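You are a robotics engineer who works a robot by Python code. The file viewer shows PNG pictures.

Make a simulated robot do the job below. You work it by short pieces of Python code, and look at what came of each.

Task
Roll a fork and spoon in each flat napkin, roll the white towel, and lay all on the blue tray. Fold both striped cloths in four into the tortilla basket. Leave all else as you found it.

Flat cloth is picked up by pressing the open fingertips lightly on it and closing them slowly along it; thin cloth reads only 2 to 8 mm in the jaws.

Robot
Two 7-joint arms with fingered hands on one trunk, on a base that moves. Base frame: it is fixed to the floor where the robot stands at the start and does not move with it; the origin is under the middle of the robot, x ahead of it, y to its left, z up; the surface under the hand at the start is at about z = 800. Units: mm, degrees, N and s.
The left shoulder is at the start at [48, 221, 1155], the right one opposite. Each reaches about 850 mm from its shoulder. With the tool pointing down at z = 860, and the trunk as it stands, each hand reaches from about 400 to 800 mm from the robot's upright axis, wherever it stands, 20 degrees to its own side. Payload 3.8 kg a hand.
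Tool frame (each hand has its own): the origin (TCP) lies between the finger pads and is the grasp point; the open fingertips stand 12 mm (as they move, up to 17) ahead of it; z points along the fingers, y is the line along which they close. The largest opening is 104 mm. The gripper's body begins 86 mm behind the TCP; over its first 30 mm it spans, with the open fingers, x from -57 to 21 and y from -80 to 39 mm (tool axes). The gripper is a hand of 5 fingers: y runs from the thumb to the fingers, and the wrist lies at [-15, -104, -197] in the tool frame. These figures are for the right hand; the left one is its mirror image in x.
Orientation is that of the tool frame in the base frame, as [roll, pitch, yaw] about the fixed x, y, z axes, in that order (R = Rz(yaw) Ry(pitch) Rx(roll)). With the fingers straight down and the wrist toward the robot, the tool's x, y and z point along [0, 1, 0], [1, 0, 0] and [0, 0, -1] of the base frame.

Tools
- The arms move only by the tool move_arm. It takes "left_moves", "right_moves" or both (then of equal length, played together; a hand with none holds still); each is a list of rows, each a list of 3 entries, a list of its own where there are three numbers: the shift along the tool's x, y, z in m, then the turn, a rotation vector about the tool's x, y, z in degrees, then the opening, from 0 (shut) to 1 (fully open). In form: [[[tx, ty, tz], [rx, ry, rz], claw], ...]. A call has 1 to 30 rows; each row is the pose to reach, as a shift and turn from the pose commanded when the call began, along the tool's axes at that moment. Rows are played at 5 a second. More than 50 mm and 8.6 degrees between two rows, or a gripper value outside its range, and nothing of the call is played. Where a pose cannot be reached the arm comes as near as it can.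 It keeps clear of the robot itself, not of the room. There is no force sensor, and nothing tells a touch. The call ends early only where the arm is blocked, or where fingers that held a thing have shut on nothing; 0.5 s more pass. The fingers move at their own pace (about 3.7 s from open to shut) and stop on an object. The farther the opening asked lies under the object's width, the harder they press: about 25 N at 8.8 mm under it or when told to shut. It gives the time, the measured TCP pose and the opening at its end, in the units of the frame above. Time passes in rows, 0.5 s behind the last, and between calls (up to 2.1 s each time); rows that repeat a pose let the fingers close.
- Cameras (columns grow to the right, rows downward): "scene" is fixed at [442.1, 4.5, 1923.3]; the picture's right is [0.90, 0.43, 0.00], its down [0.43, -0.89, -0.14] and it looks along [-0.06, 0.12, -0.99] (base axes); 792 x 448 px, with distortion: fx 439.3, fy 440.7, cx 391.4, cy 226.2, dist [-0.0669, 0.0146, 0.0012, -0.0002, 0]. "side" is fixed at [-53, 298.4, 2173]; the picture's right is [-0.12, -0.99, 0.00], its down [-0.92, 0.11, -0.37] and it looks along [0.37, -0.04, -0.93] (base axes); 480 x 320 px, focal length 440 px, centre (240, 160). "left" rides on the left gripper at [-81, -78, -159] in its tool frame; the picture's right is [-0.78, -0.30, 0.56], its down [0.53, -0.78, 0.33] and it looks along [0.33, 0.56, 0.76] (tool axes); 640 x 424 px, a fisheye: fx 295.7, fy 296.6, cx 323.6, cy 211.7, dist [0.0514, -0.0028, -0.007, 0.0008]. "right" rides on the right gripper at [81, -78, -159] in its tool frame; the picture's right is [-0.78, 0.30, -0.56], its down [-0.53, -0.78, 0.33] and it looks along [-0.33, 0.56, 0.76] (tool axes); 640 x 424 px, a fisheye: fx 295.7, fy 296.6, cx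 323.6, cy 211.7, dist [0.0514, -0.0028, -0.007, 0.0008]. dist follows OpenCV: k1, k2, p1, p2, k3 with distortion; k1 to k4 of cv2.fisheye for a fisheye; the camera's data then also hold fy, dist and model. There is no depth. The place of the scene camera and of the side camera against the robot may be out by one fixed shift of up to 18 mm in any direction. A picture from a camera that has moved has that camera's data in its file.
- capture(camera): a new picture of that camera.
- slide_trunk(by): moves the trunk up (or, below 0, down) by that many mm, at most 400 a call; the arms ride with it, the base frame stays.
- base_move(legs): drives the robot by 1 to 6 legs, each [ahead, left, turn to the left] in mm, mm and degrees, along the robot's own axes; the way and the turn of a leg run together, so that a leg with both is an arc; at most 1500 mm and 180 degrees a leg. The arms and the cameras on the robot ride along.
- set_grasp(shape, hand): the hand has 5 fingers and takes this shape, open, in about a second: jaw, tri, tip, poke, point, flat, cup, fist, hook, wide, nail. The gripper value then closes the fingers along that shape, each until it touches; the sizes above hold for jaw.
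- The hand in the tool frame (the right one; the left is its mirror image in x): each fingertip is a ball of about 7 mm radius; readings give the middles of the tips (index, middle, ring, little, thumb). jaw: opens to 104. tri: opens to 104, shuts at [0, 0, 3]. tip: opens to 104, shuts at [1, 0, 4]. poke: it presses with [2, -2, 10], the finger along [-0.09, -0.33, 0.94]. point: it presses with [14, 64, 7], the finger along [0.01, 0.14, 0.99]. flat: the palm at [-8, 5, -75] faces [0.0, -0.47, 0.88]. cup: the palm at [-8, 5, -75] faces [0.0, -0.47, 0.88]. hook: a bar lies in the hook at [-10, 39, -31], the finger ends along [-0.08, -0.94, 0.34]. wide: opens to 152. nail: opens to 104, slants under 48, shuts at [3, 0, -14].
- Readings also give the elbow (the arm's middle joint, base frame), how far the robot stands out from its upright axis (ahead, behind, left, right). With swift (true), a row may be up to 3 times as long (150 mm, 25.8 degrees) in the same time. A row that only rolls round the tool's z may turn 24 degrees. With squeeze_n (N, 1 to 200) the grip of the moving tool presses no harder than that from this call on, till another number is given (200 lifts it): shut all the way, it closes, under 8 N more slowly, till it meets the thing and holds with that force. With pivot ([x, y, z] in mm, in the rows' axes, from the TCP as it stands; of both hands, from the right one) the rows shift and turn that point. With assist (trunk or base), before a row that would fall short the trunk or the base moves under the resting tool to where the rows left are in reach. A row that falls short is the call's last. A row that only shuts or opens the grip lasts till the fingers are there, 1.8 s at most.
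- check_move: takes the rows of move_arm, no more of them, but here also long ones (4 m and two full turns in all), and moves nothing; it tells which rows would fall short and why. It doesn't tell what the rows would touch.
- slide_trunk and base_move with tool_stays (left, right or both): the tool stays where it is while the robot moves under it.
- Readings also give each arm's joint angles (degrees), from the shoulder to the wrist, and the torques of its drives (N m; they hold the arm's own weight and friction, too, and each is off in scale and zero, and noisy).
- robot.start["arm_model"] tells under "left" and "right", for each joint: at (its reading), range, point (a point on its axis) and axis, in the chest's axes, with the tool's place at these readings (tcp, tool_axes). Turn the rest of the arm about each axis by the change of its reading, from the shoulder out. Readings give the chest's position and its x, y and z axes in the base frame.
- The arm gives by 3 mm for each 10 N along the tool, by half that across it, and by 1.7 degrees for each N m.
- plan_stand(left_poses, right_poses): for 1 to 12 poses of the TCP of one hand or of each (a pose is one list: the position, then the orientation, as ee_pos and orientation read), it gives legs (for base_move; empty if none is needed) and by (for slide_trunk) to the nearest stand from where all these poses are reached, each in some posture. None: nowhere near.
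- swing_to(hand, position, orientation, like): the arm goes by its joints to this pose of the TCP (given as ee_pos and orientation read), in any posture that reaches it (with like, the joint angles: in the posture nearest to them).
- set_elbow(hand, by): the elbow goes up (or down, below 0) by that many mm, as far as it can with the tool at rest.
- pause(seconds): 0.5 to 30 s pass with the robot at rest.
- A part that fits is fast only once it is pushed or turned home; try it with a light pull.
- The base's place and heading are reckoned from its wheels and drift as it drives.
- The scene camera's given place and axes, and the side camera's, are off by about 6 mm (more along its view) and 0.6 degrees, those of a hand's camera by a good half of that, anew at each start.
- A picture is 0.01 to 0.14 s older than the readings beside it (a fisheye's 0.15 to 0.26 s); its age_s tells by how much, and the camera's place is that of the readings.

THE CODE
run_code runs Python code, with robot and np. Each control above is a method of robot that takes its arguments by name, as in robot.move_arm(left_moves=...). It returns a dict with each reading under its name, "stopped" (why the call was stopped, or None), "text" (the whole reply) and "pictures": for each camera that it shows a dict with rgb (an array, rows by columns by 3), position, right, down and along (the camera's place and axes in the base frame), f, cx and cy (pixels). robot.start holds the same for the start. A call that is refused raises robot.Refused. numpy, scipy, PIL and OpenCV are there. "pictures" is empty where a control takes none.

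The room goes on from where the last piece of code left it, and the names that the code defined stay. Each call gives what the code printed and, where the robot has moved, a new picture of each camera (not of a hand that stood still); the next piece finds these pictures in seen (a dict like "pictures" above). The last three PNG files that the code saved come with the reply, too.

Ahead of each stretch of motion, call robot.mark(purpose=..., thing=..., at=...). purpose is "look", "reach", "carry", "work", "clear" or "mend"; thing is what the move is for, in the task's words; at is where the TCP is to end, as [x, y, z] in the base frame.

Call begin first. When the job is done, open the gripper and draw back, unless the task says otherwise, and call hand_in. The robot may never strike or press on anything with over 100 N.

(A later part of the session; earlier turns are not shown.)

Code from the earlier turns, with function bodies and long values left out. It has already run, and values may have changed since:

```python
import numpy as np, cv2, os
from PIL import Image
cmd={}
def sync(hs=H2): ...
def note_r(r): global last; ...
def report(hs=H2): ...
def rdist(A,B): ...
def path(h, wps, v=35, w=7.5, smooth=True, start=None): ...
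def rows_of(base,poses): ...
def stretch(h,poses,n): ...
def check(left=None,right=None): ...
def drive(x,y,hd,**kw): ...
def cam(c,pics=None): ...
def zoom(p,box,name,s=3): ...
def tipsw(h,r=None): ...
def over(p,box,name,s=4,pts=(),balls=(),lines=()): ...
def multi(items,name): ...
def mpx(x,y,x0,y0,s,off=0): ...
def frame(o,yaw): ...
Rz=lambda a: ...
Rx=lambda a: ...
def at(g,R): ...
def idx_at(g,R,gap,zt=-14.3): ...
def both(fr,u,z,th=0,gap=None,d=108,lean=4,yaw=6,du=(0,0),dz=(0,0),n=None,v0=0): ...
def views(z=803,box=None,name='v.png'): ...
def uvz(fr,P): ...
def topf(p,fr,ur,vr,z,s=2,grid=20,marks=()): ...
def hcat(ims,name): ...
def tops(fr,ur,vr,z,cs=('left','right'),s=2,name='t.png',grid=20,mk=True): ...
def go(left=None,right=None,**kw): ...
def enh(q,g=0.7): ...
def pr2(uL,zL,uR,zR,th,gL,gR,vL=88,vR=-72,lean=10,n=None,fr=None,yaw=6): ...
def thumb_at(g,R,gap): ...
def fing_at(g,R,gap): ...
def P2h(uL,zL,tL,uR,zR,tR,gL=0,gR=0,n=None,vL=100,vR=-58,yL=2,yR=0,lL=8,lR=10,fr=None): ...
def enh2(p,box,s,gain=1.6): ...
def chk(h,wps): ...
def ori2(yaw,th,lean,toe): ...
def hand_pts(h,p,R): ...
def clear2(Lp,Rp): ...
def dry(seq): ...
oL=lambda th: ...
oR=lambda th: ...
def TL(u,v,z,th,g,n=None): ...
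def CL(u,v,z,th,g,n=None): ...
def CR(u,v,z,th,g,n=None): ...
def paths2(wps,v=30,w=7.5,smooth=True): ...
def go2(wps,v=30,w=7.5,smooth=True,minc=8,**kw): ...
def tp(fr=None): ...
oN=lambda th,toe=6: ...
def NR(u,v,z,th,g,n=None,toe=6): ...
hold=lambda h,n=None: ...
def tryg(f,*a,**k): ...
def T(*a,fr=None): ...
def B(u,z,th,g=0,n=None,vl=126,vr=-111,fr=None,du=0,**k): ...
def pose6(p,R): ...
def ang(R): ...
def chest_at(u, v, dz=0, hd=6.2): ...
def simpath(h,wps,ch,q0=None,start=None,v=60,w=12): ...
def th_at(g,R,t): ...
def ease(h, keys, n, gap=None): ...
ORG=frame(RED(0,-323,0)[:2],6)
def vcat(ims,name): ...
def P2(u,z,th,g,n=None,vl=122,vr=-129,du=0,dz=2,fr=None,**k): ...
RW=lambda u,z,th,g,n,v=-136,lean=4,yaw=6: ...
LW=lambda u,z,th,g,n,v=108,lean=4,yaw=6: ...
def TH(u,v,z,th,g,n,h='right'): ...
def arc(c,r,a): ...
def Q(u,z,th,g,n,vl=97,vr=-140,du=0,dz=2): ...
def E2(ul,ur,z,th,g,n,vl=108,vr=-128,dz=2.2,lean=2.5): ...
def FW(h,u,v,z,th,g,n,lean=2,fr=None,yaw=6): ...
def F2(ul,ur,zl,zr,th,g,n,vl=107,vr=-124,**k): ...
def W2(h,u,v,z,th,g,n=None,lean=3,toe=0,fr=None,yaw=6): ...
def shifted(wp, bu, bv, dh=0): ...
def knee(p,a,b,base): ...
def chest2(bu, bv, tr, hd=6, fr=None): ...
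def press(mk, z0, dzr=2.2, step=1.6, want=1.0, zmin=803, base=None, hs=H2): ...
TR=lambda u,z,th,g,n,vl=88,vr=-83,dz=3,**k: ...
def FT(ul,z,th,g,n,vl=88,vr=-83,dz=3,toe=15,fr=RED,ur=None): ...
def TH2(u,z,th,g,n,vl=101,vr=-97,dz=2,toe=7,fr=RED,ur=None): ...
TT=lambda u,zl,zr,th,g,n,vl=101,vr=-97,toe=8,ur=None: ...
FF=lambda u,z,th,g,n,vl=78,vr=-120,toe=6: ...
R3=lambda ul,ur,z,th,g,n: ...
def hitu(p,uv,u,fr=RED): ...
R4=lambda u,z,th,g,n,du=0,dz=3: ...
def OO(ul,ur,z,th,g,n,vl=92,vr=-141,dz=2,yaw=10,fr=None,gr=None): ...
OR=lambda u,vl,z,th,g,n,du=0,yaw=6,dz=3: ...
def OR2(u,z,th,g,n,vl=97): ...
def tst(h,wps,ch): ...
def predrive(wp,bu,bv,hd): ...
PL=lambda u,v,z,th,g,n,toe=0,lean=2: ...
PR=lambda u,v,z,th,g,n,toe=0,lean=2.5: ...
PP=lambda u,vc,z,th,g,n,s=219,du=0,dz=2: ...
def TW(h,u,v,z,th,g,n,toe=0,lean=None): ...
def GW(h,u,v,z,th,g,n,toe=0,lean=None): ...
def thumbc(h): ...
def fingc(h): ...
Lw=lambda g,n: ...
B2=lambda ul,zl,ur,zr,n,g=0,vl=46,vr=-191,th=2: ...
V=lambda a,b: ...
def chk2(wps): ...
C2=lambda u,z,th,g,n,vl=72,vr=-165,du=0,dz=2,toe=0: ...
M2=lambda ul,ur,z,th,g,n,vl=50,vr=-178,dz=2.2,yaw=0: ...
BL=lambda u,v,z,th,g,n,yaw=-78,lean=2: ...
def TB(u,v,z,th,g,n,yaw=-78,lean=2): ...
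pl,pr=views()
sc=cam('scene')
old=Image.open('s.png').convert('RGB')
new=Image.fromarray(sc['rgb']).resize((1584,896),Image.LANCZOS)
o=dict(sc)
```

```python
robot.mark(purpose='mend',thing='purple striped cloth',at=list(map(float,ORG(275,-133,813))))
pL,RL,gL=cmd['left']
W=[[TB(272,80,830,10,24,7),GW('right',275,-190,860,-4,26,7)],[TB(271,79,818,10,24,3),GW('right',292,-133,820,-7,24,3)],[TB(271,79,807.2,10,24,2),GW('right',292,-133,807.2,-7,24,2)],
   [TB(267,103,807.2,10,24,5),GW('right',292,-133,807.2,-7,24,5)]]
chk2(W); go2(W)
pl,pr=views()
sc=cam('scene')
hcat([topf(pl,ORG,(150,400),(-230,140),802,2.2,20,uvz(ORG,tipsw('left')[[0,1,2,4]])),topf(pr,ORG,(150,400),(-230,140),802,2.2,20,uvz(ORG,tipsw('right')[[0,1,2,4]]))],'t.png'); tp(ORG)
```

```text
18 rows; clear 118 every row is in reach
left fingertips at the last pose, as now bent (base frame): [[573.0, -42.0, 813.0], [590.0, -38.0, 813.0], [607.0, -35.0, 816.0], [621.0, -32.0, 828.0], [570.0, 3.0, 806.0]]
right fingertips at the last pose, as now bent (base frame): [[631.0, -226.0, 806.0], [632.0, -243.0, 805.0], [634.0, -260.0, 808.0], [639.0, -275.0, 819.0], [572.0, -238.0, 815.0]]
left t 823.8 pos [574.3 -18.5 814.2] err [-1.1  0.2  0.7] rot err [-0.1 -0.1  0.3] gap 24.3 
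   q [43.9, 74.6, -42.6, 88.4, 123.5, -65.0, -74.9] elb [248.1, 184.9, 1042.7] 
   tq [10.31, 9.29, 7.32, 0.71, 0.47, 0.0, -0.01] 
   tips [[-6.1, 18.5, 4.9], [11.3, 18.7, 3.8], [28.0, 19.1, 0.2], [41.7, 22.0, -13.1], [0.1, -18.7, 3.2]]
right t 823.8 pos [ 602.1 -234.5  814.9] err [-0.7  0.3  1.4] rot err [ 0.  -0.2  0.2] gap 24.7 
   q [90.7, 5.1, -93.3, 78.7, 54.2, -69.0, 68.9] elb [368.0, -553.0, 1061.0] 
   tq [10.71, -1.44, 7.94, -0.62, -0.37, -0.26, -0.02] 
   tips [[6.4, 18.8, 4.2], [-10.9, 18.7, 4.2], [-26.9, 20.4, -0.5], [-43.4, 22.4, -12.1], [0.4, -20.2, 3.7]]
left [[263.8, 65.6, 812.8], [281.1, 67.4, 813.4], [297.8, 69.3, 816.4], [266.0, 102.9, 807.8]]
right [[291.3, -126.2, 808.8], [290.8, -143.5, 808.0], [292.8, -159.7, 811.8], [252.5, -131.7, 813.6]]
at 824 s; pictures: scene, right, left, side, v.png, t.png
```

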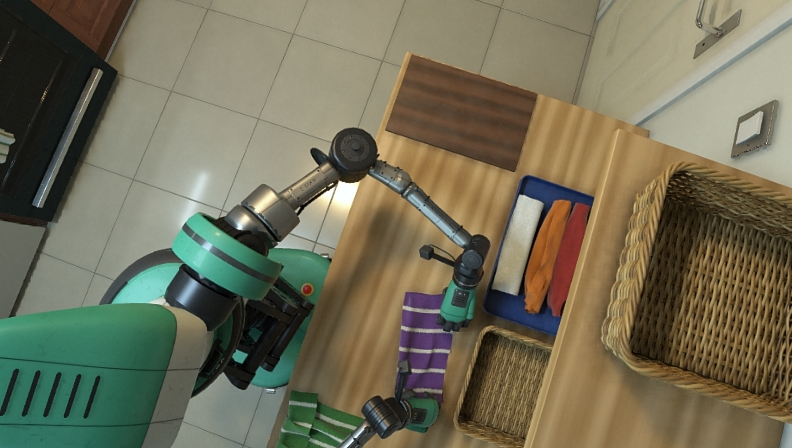

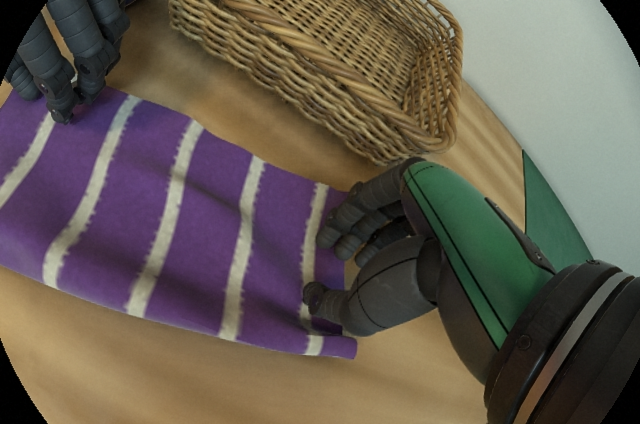

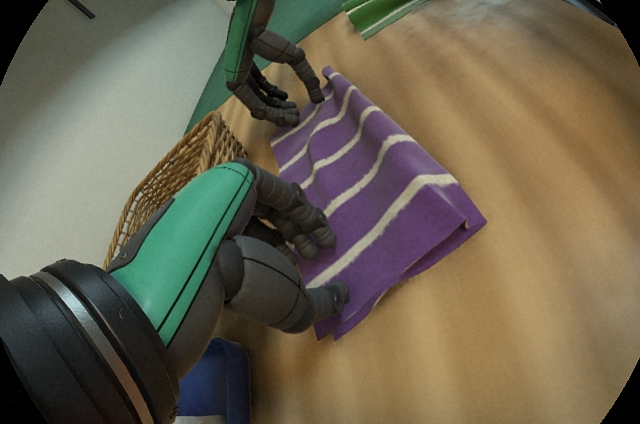

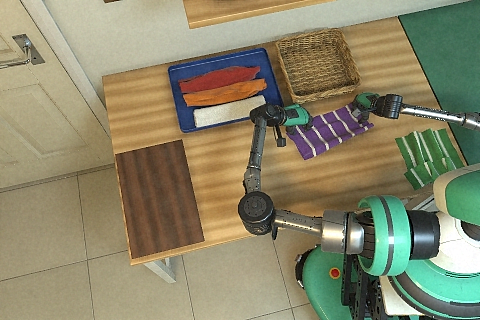

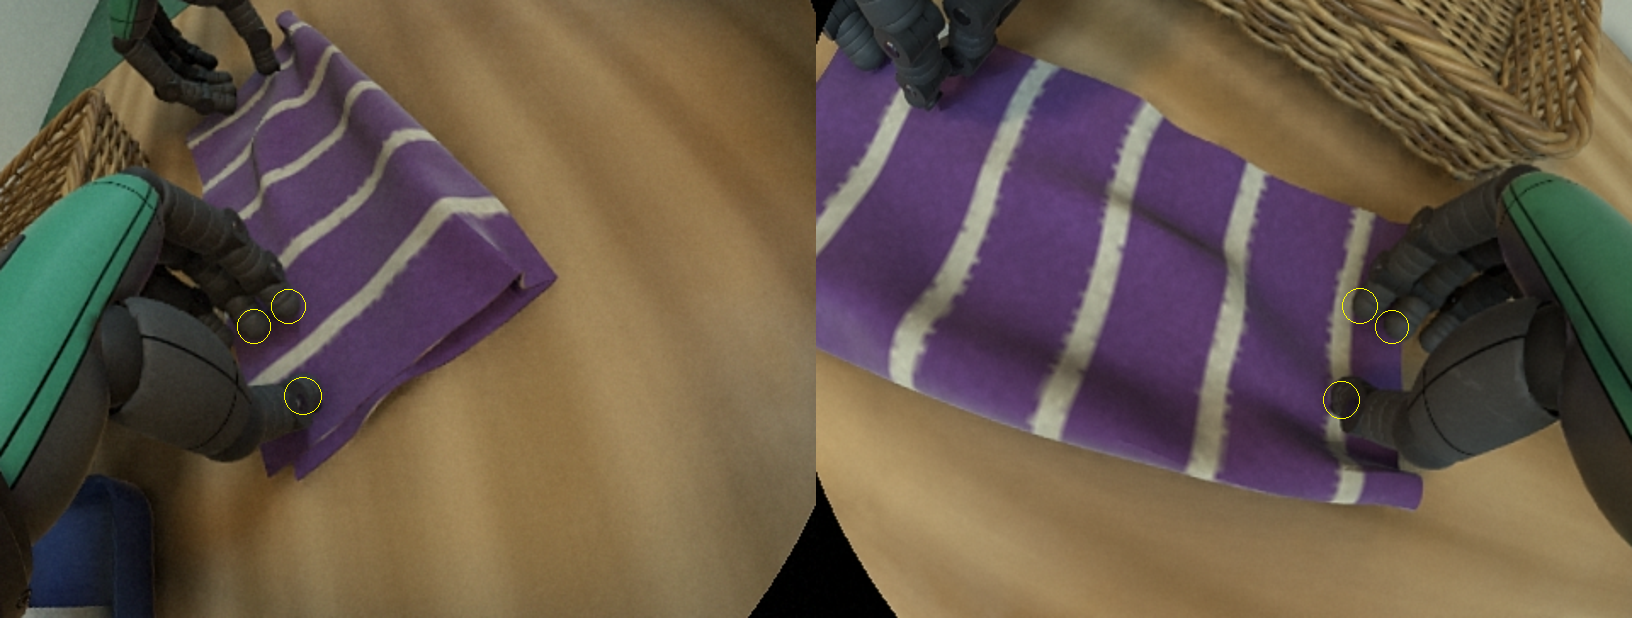

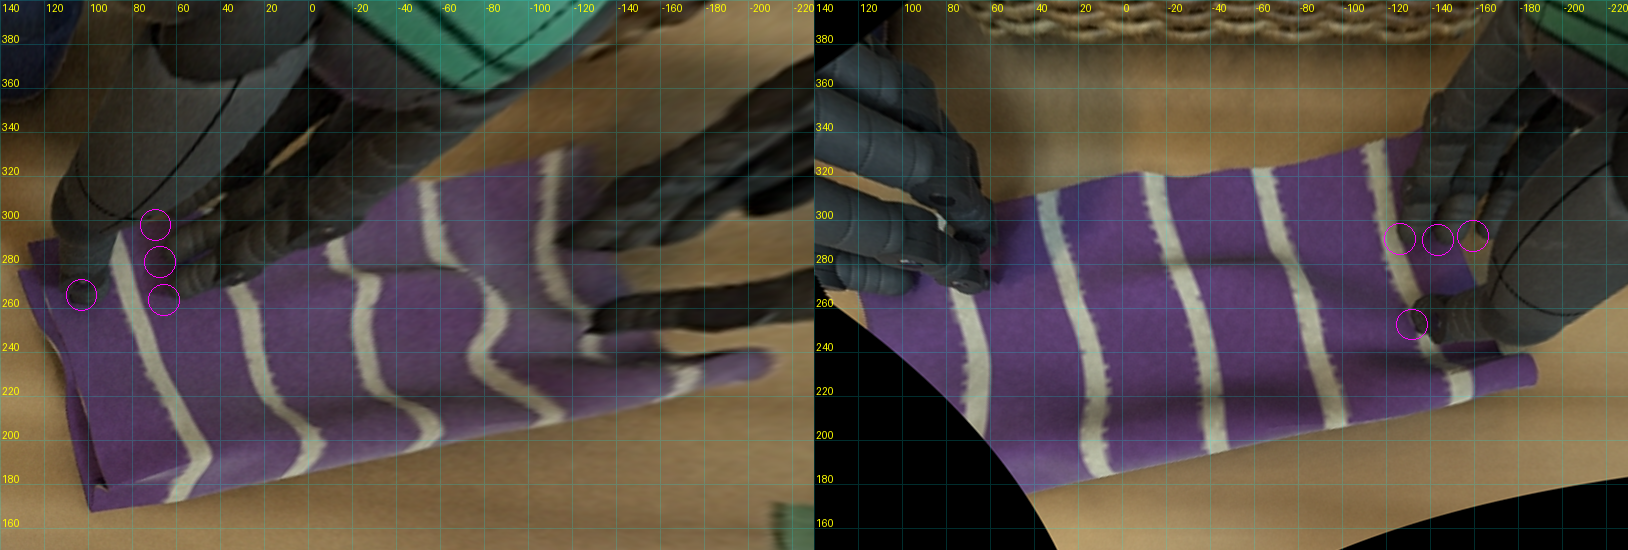

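```python
robot.mark(purpose='work',thing='purple striped cloth',at=list(map(float,ORG(206,-31,809))))
Y=dict(yaw=-71)
W=[[TB(267,103,825,10,24,2),GW('right',290,-135,828,-7,24,2)],[BL(235,30,850,5,50,5,**Y),PR(225,-260,875,-2,36,5)],[BL(206,-31,838,1,72,5,**Y),PR(160,-380,895,0,45,5)]]
chk2(W); go2(W,quiet=True)
pl,pr=views()
topf(pl,ORG,(150,400),(-230,140),802,2.6,20,uvz(ORG,tipsw('left')[[0,1,2,4]])).save('t.png'); tp(ORG)
```

```text
12 rows; clear 132 every row is in reach
left fingertips at the last pose, as now bent (base frame): [[525.0, -160.0, 835.0], [541.0, -155.0, 834.0], [557.0, -150.0, 837.0], [571.0, -147.0, 849.0], [518.0, -122.0, 835.0]]
right fingertips at the last pose, as now bent (base frame): [[534.0, -485.0, 891.0], [535.0, -502.0, 890.0], [537.0, -518.0, 894.0], [541.0, -534.0, 905.0], [495.0, -494.0, 892.0]]
left [[209.8, -74.0, 835.3], [226.1, -70.1, 834.8], [242.7, -65.3, 838.1], [195.9, 12.1, 834.0]]
right [[188.7, -373.3, 890.8], [189.1, -391.1, 890.9], [189.1, -408.2, 894.1], [129.5, -378.7, 891.7]]
at 827 s; pictures: scene, right, left, side, v.png, t.png
```

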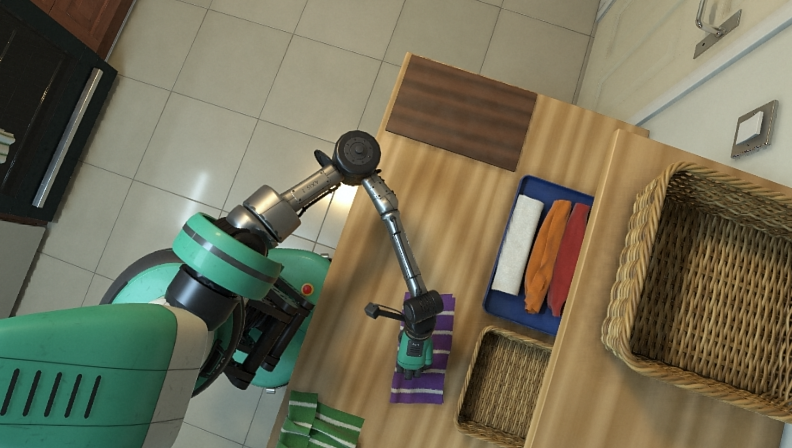

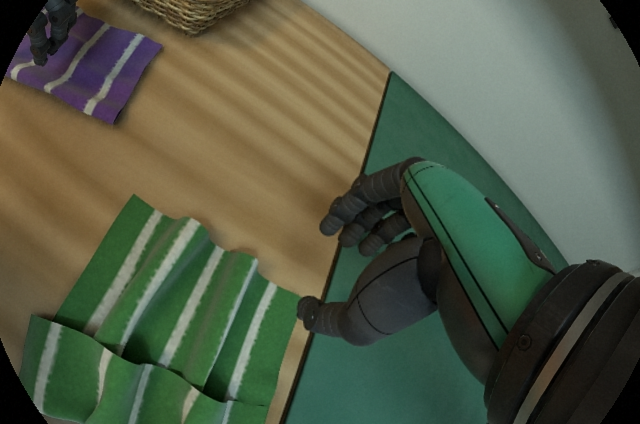

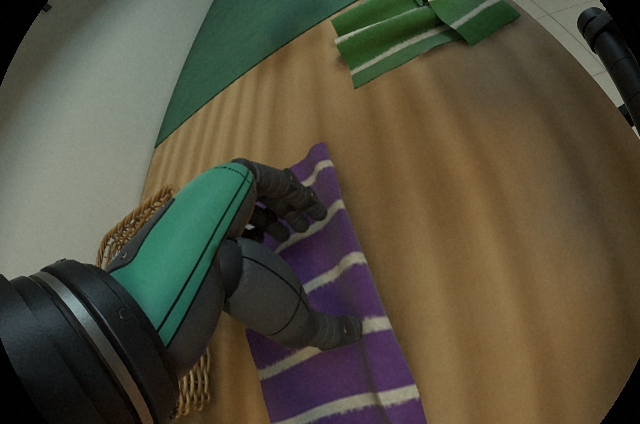

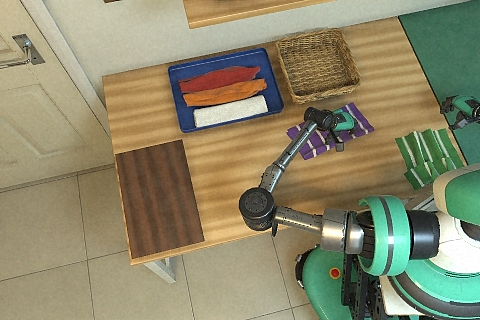

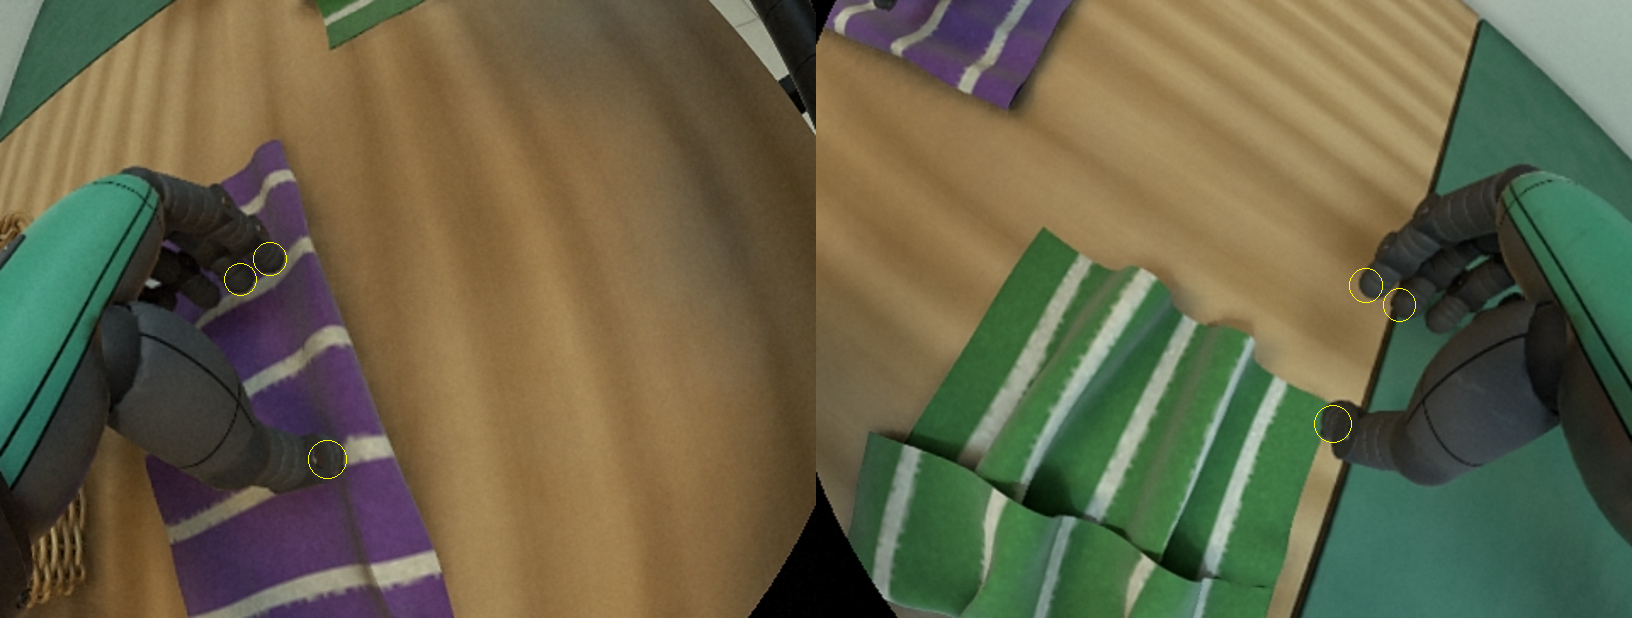

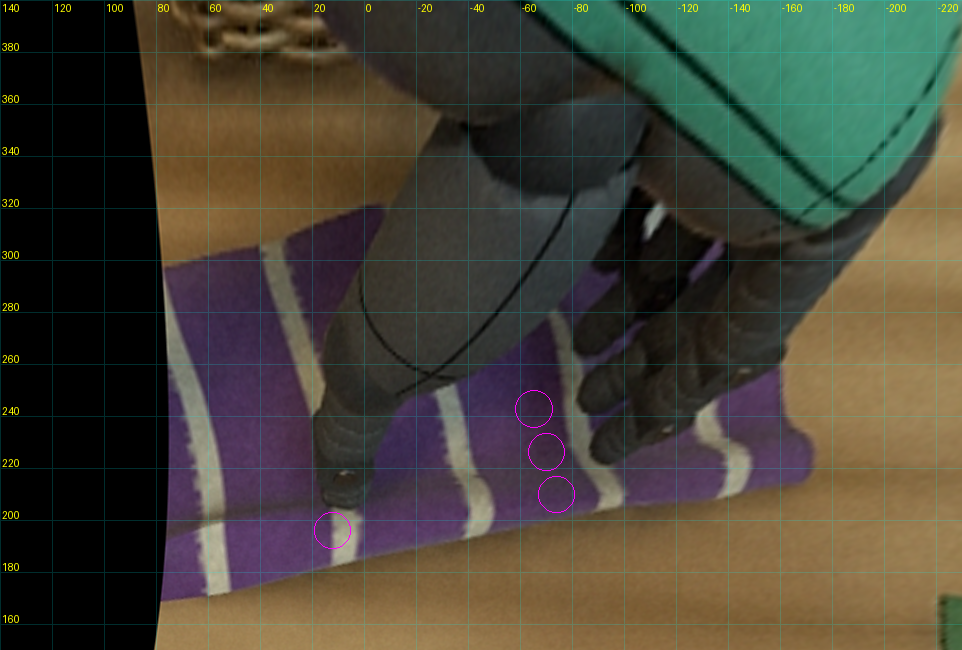

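```python
go(path('left',[BL(206,-32,816,1,72,2,**Y),BL(206,-32,809.4,1,72,2,**Y),BL(206,-32,809.4,1.3,14,13,**Y),BL(206,-32,809.4,1.3,14,1,**Y)]),None,squeeze_n=8)
pl,pr=views()
sc=cam('scene')
hcat([enh2(pl,(240,100,480,424),2.6),enh2(pr,(0,0,200,170),4.8)],'e.png')
hcat([topf(pl,ORG,(130,380),(-230,140),802,2.2,20,uvz(ORG,tipsw('left')[[0,1,2,4]])),topf(sc,ORG,(130,380),(-230,140),802,2.2,20)],'t.png'); tp(ORG)
```

```text
left t 832.2 pos [ 524.5 -141.7  810.3] err [-0.5 -0.2  0.9] rot err [ 0.3 -0.1 -0.1] gap 17.1 
   q [48.3, 72.4, -50.3, 114.3, 94.3, -53.3, -33.3] elb [257.8, 179.0, 1036.8] 
   tq [9.64, 6.37, 7.26, 1.63, 0.32, 0.4, -0.02] 
   tips [[-6.7, 13.1, 3.2], [11.0, 14.7, 2.3], [28.4, 11.6, -0.2], [42.0, 14.3, -11.5], [-0.8, -7.2, 1.9]]
left [[201.8, -46.5, 807.6], [219.5, -44.1, 807.9], [235.8, -37.1, 809.8], [203.1, -25.3, 808.3]]
right [[188.9, -373.7, 890.8], [189.3, -391.5, 890.9], [189.3, -408.6, 894.1], [129.7, -379.2, 891.7]]
at 832 s; pictures: scene, left, side, v.png, e.png, t.png
```

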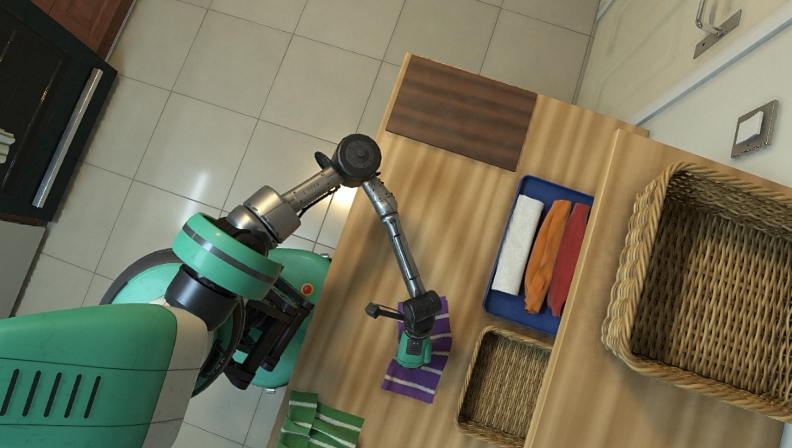

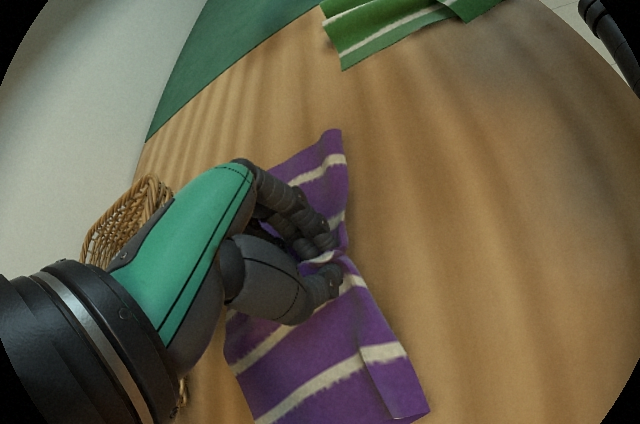

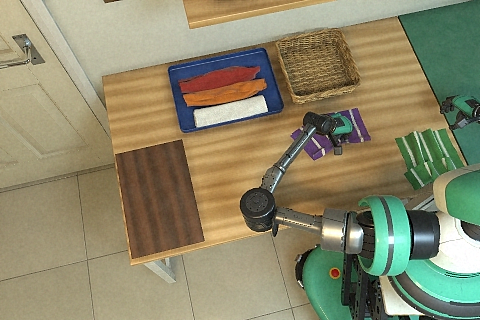

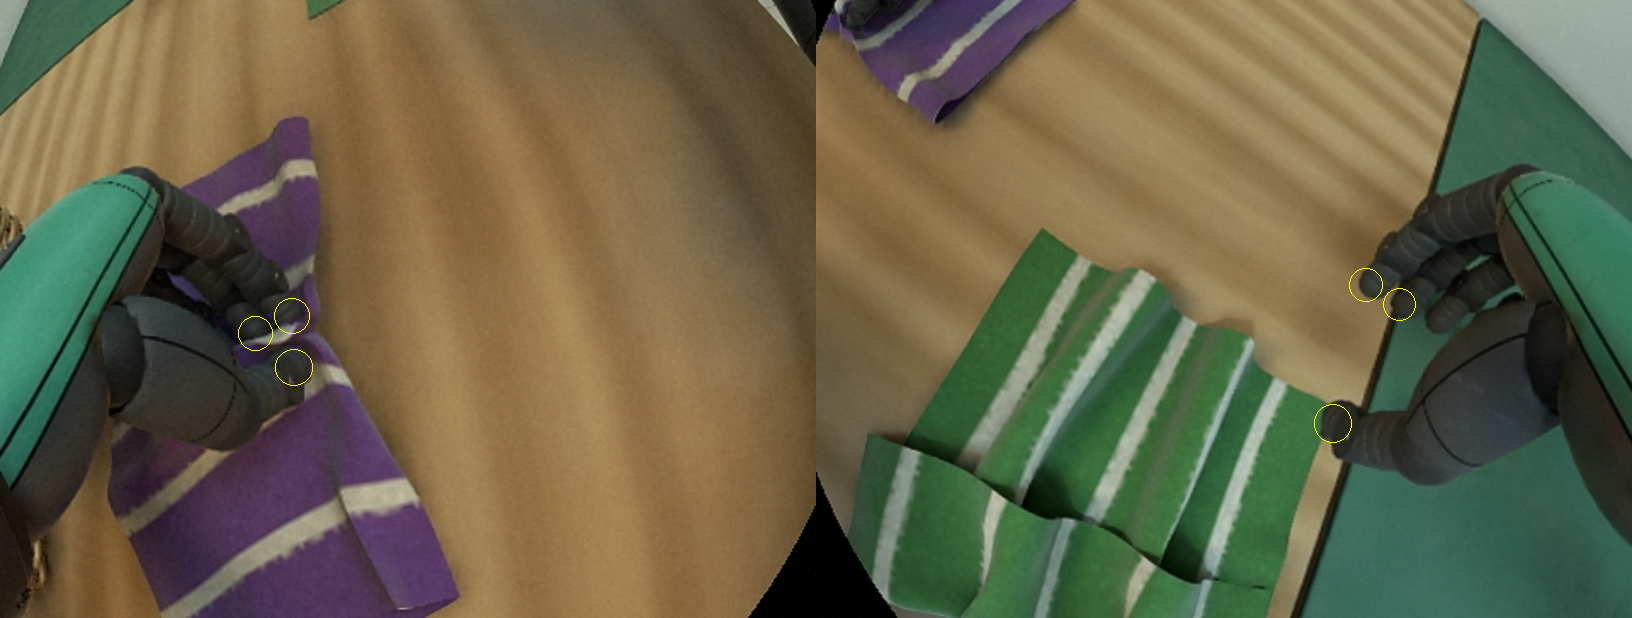

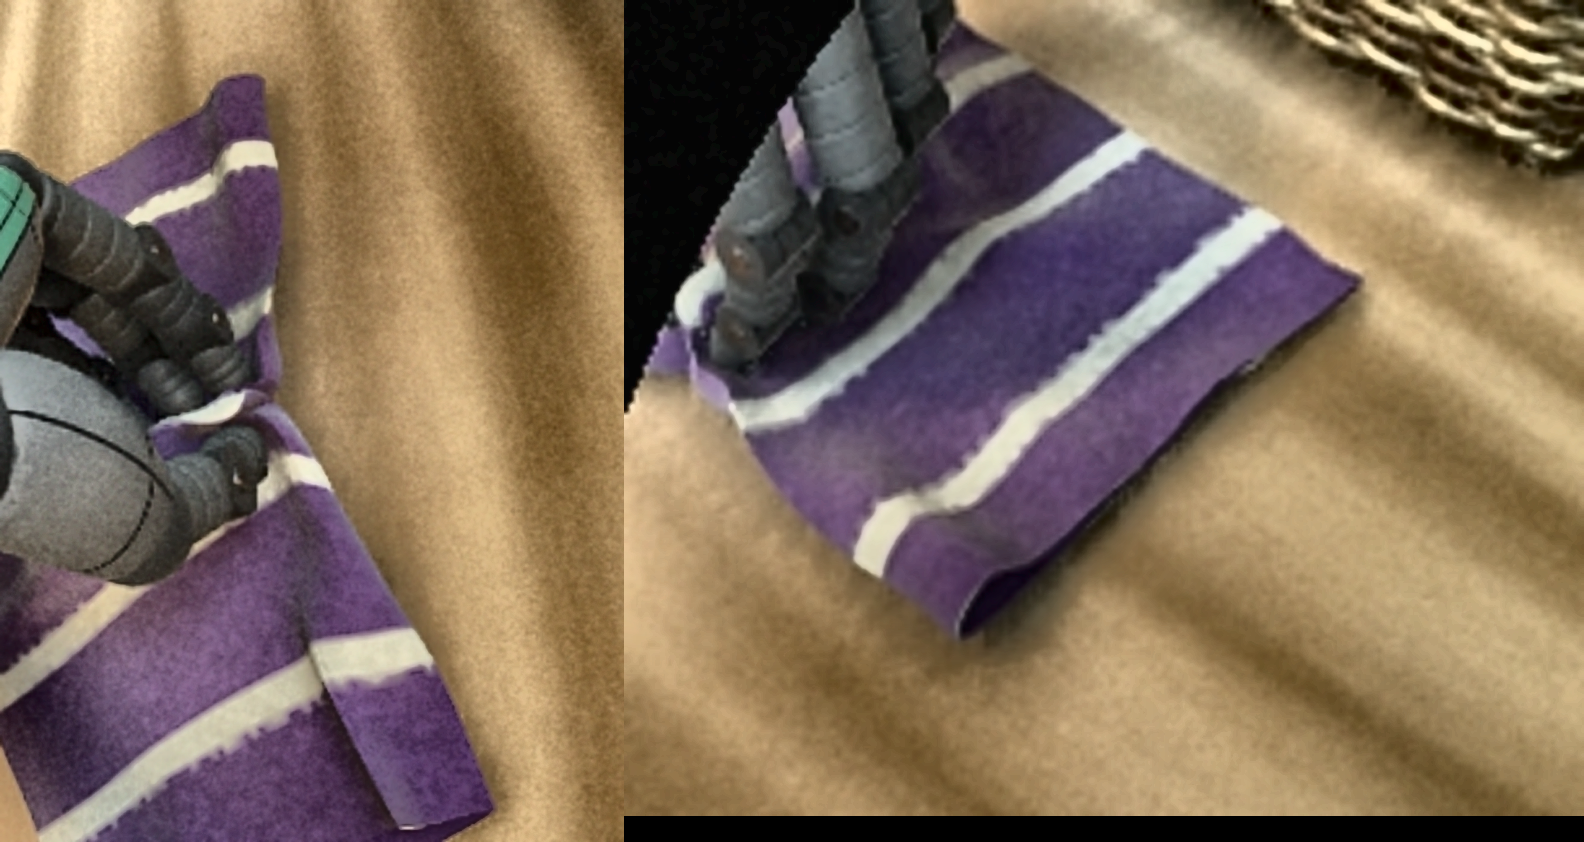

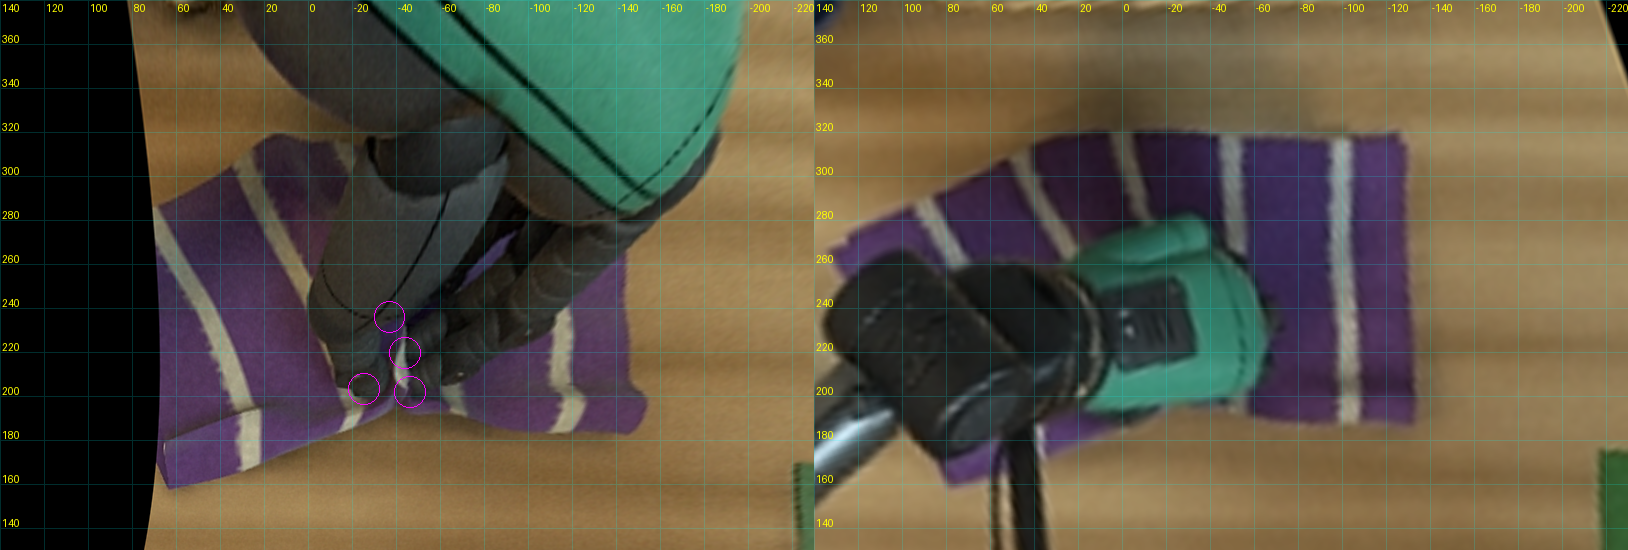

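```python
robot.mark(purpose='reach',thing='purple striped cloth',at=list(map(float,ORG(252,-21,817))))
go(path('left',[BL(206,-32,815,1.3,14,1,**Y),BL(206,-32,817,1.3,56,8,**Y),BL(228,-27,822,1.3,56,2,**Y),BL(252,-21,822,1.3,56,2,**Y)]),None,squeeze_n=8)
pl,pr=views()
sc=cam('scene')
hcat([enh2(pl,(240,100,480,424),2.6),enh2(pr,(0,0,200,170),4.8)],'e.png')
hcat([topf(pl,ORG,(130,380),(-230,140),802,2.2,20,uvz(ORG,tipsw('left')[[0,1,2,4]])),topf(sc,ORG,(130,380),(-230,140),802,2.2,20)],'t.png'); tp(ORG)
```

```text
left t 837.3 pos [ 569.  -125.9  821.7] err [-0.6 -0.1 -0.3] rot err [ 0.2 -0.  -0.1] gap 55.5 
   q [52.3, 66.9, -48.5, 104.1, 96.9, -59.9, -38.8] elb [279.0, 164.2, 1025.0] 
   tq [11.87, 6.82, 7.92, 2.11, 0.36, 0.51, 0.04] 
   tips [[-6.2, 35.0, 4.1], [11.5, 35.5, 3.7], [28.0, 35.7, 1.2], [43.4, 38.2, -12.7], [0.0, -35.7, 3.0]]
left [[253.1, -56.7, 818.5], [270.5, -53.2, 818.3], [286.6, -49.6, 820.3], [243.3, 13.6, 818.0]]
right [[189.1, -373.8, 890.6], [189.5, -391.5, 890.6], [189.5, -408.7, 893.9], [129.9, -379.2, 891.5]]
at 837 s; pictures: scene, left, side, v.png, e.png, t.png
```

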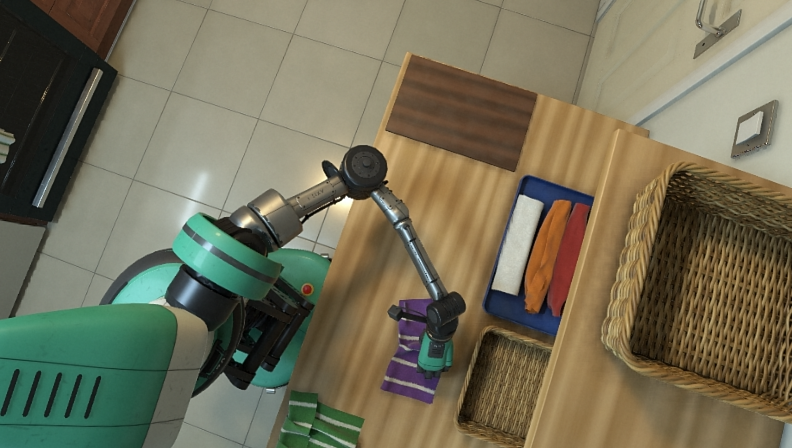

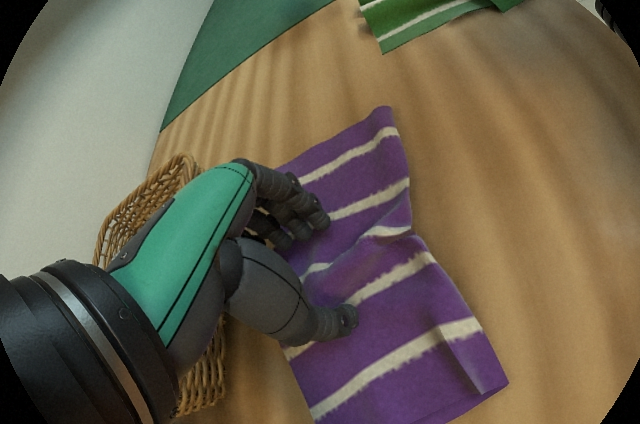

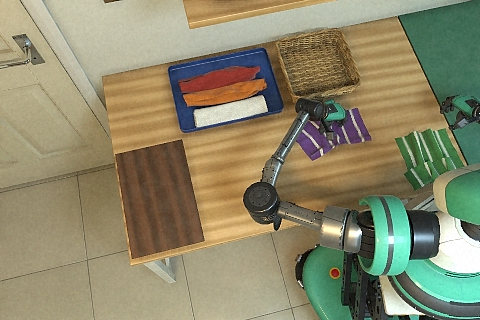

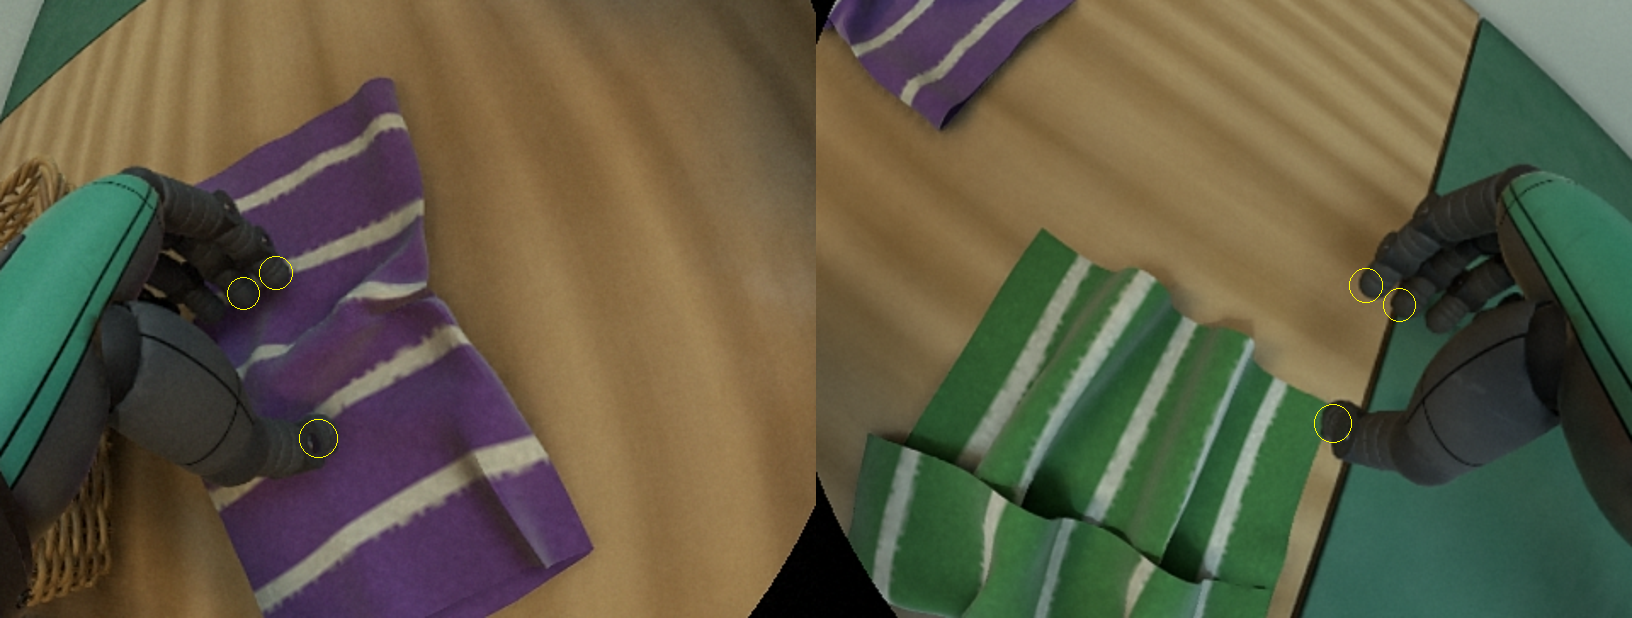

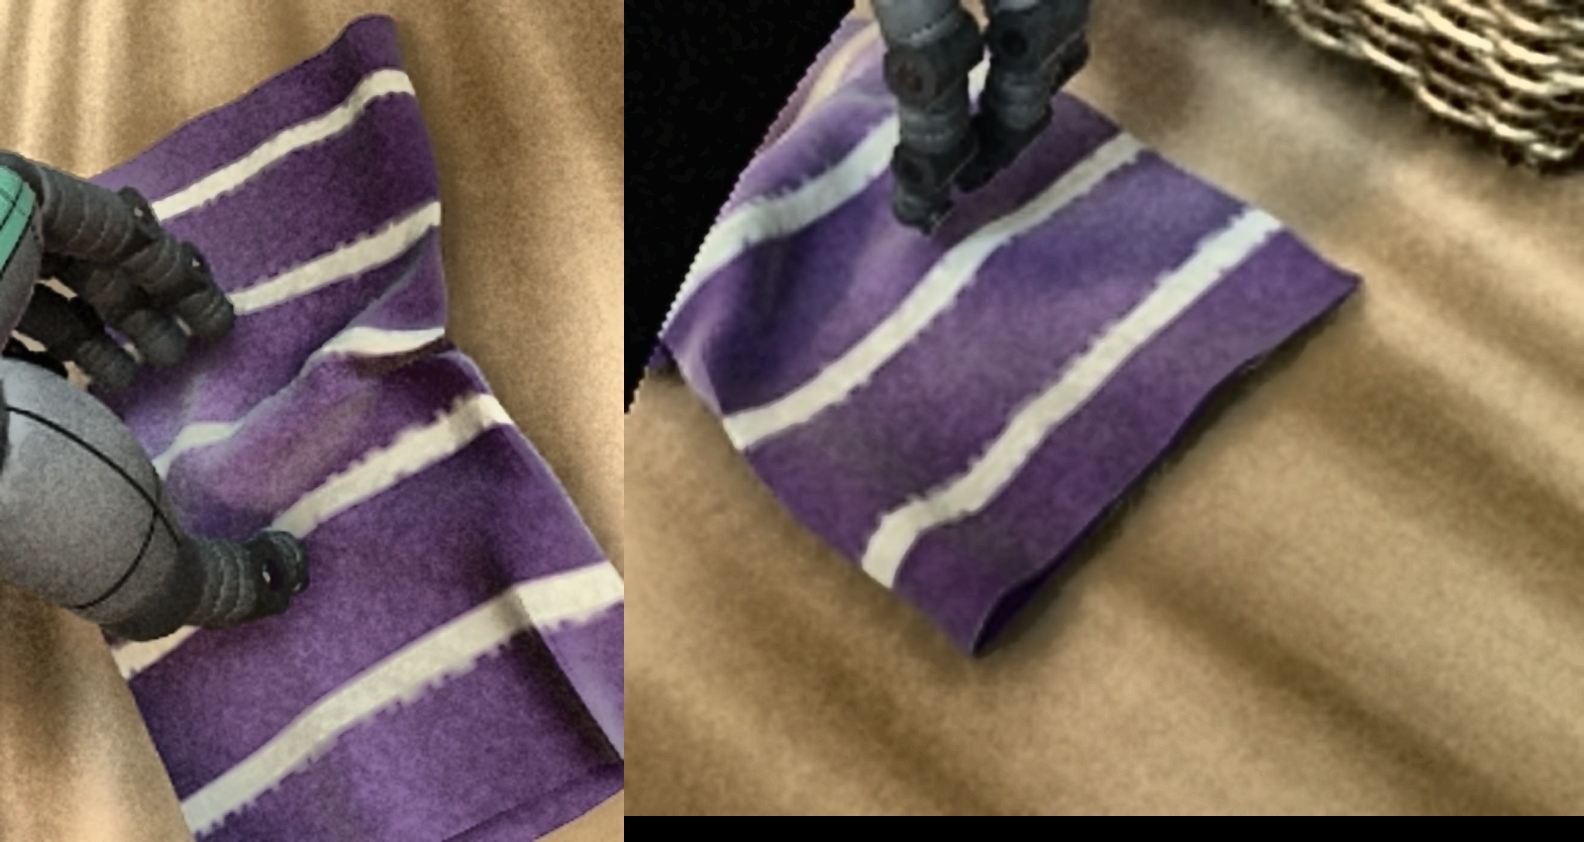

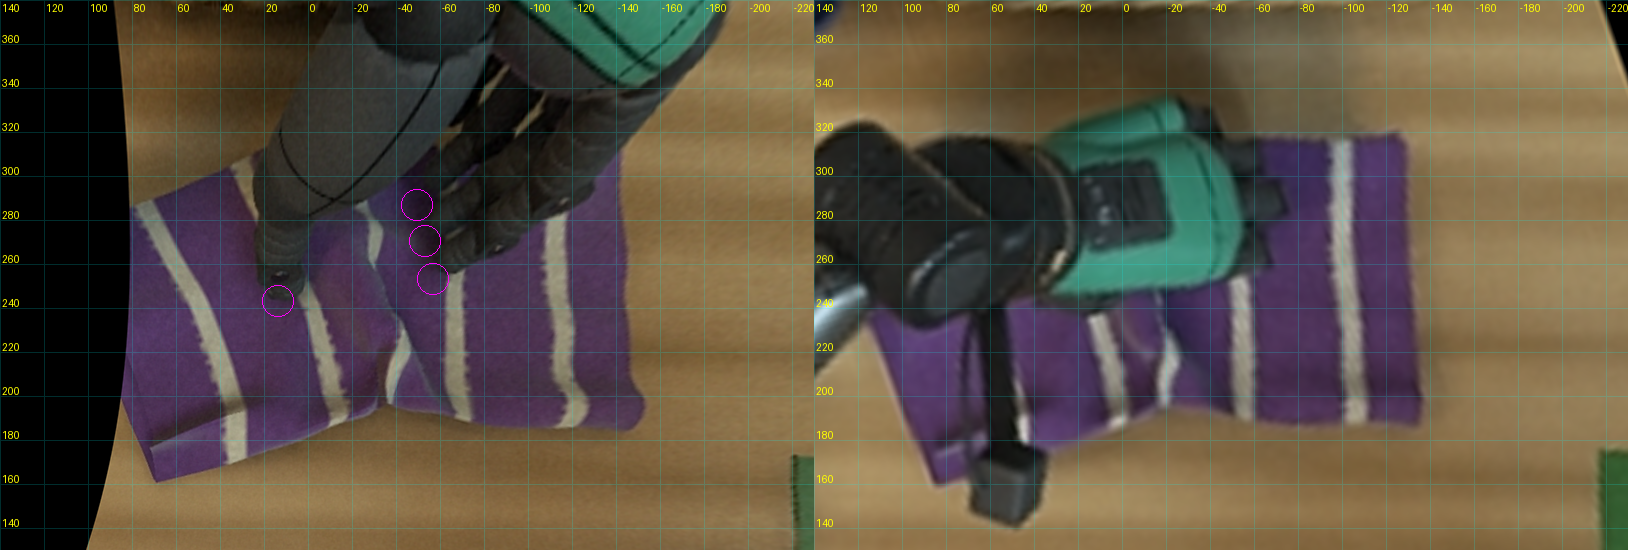

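```python
robot.mark(purpose='work',thing='purple striped cloth',at=list(map(float,ORG(249,-26,812))))
go(path('left',[BL(249,-26,812,1.3,56,2,**Y),BL(249,-26,811.6,1.3,0,10,**Y),BL(249,-26,811.6,1.3,0,3,**Y),BL(249,-26,816,1.3,0,1,**Y),BL(249,-26,862,1.3,0,5,**Y)]),None,squeeze_n=10)
pl,pr=views()
sc=cam('scene')
hcat([enh2(pl,(240,100,480,424),2.6),enh2(pr,(0,0,200,170),4.8)],'e.png')
```

```text
left t 842.5 pos [ 566.9 -130.6  861.9] err [-0.2  0.5 -0.1] rot err [ 0.2 -0.  -0.1] gap 10.3 
   q [55.3, 67.6, -46.1, 106.6, 97.6, -64.0, -34.9] elb [281.0, 165.9, 1033.8] 
   tq [12.03, 5.28, 8.13, 1.05, 0.5, 0.45, 0.01] 
   tips [[-5.8, 9.6, 2.9], [11.6, 11.4, 3.1], [28.1, 7.2, 0.1], [42.2, 9.2, -12.0], [-1.2, -4.6, -0.6]]
at 843 s; pictures: scene, left, side, v.png, e.png
```

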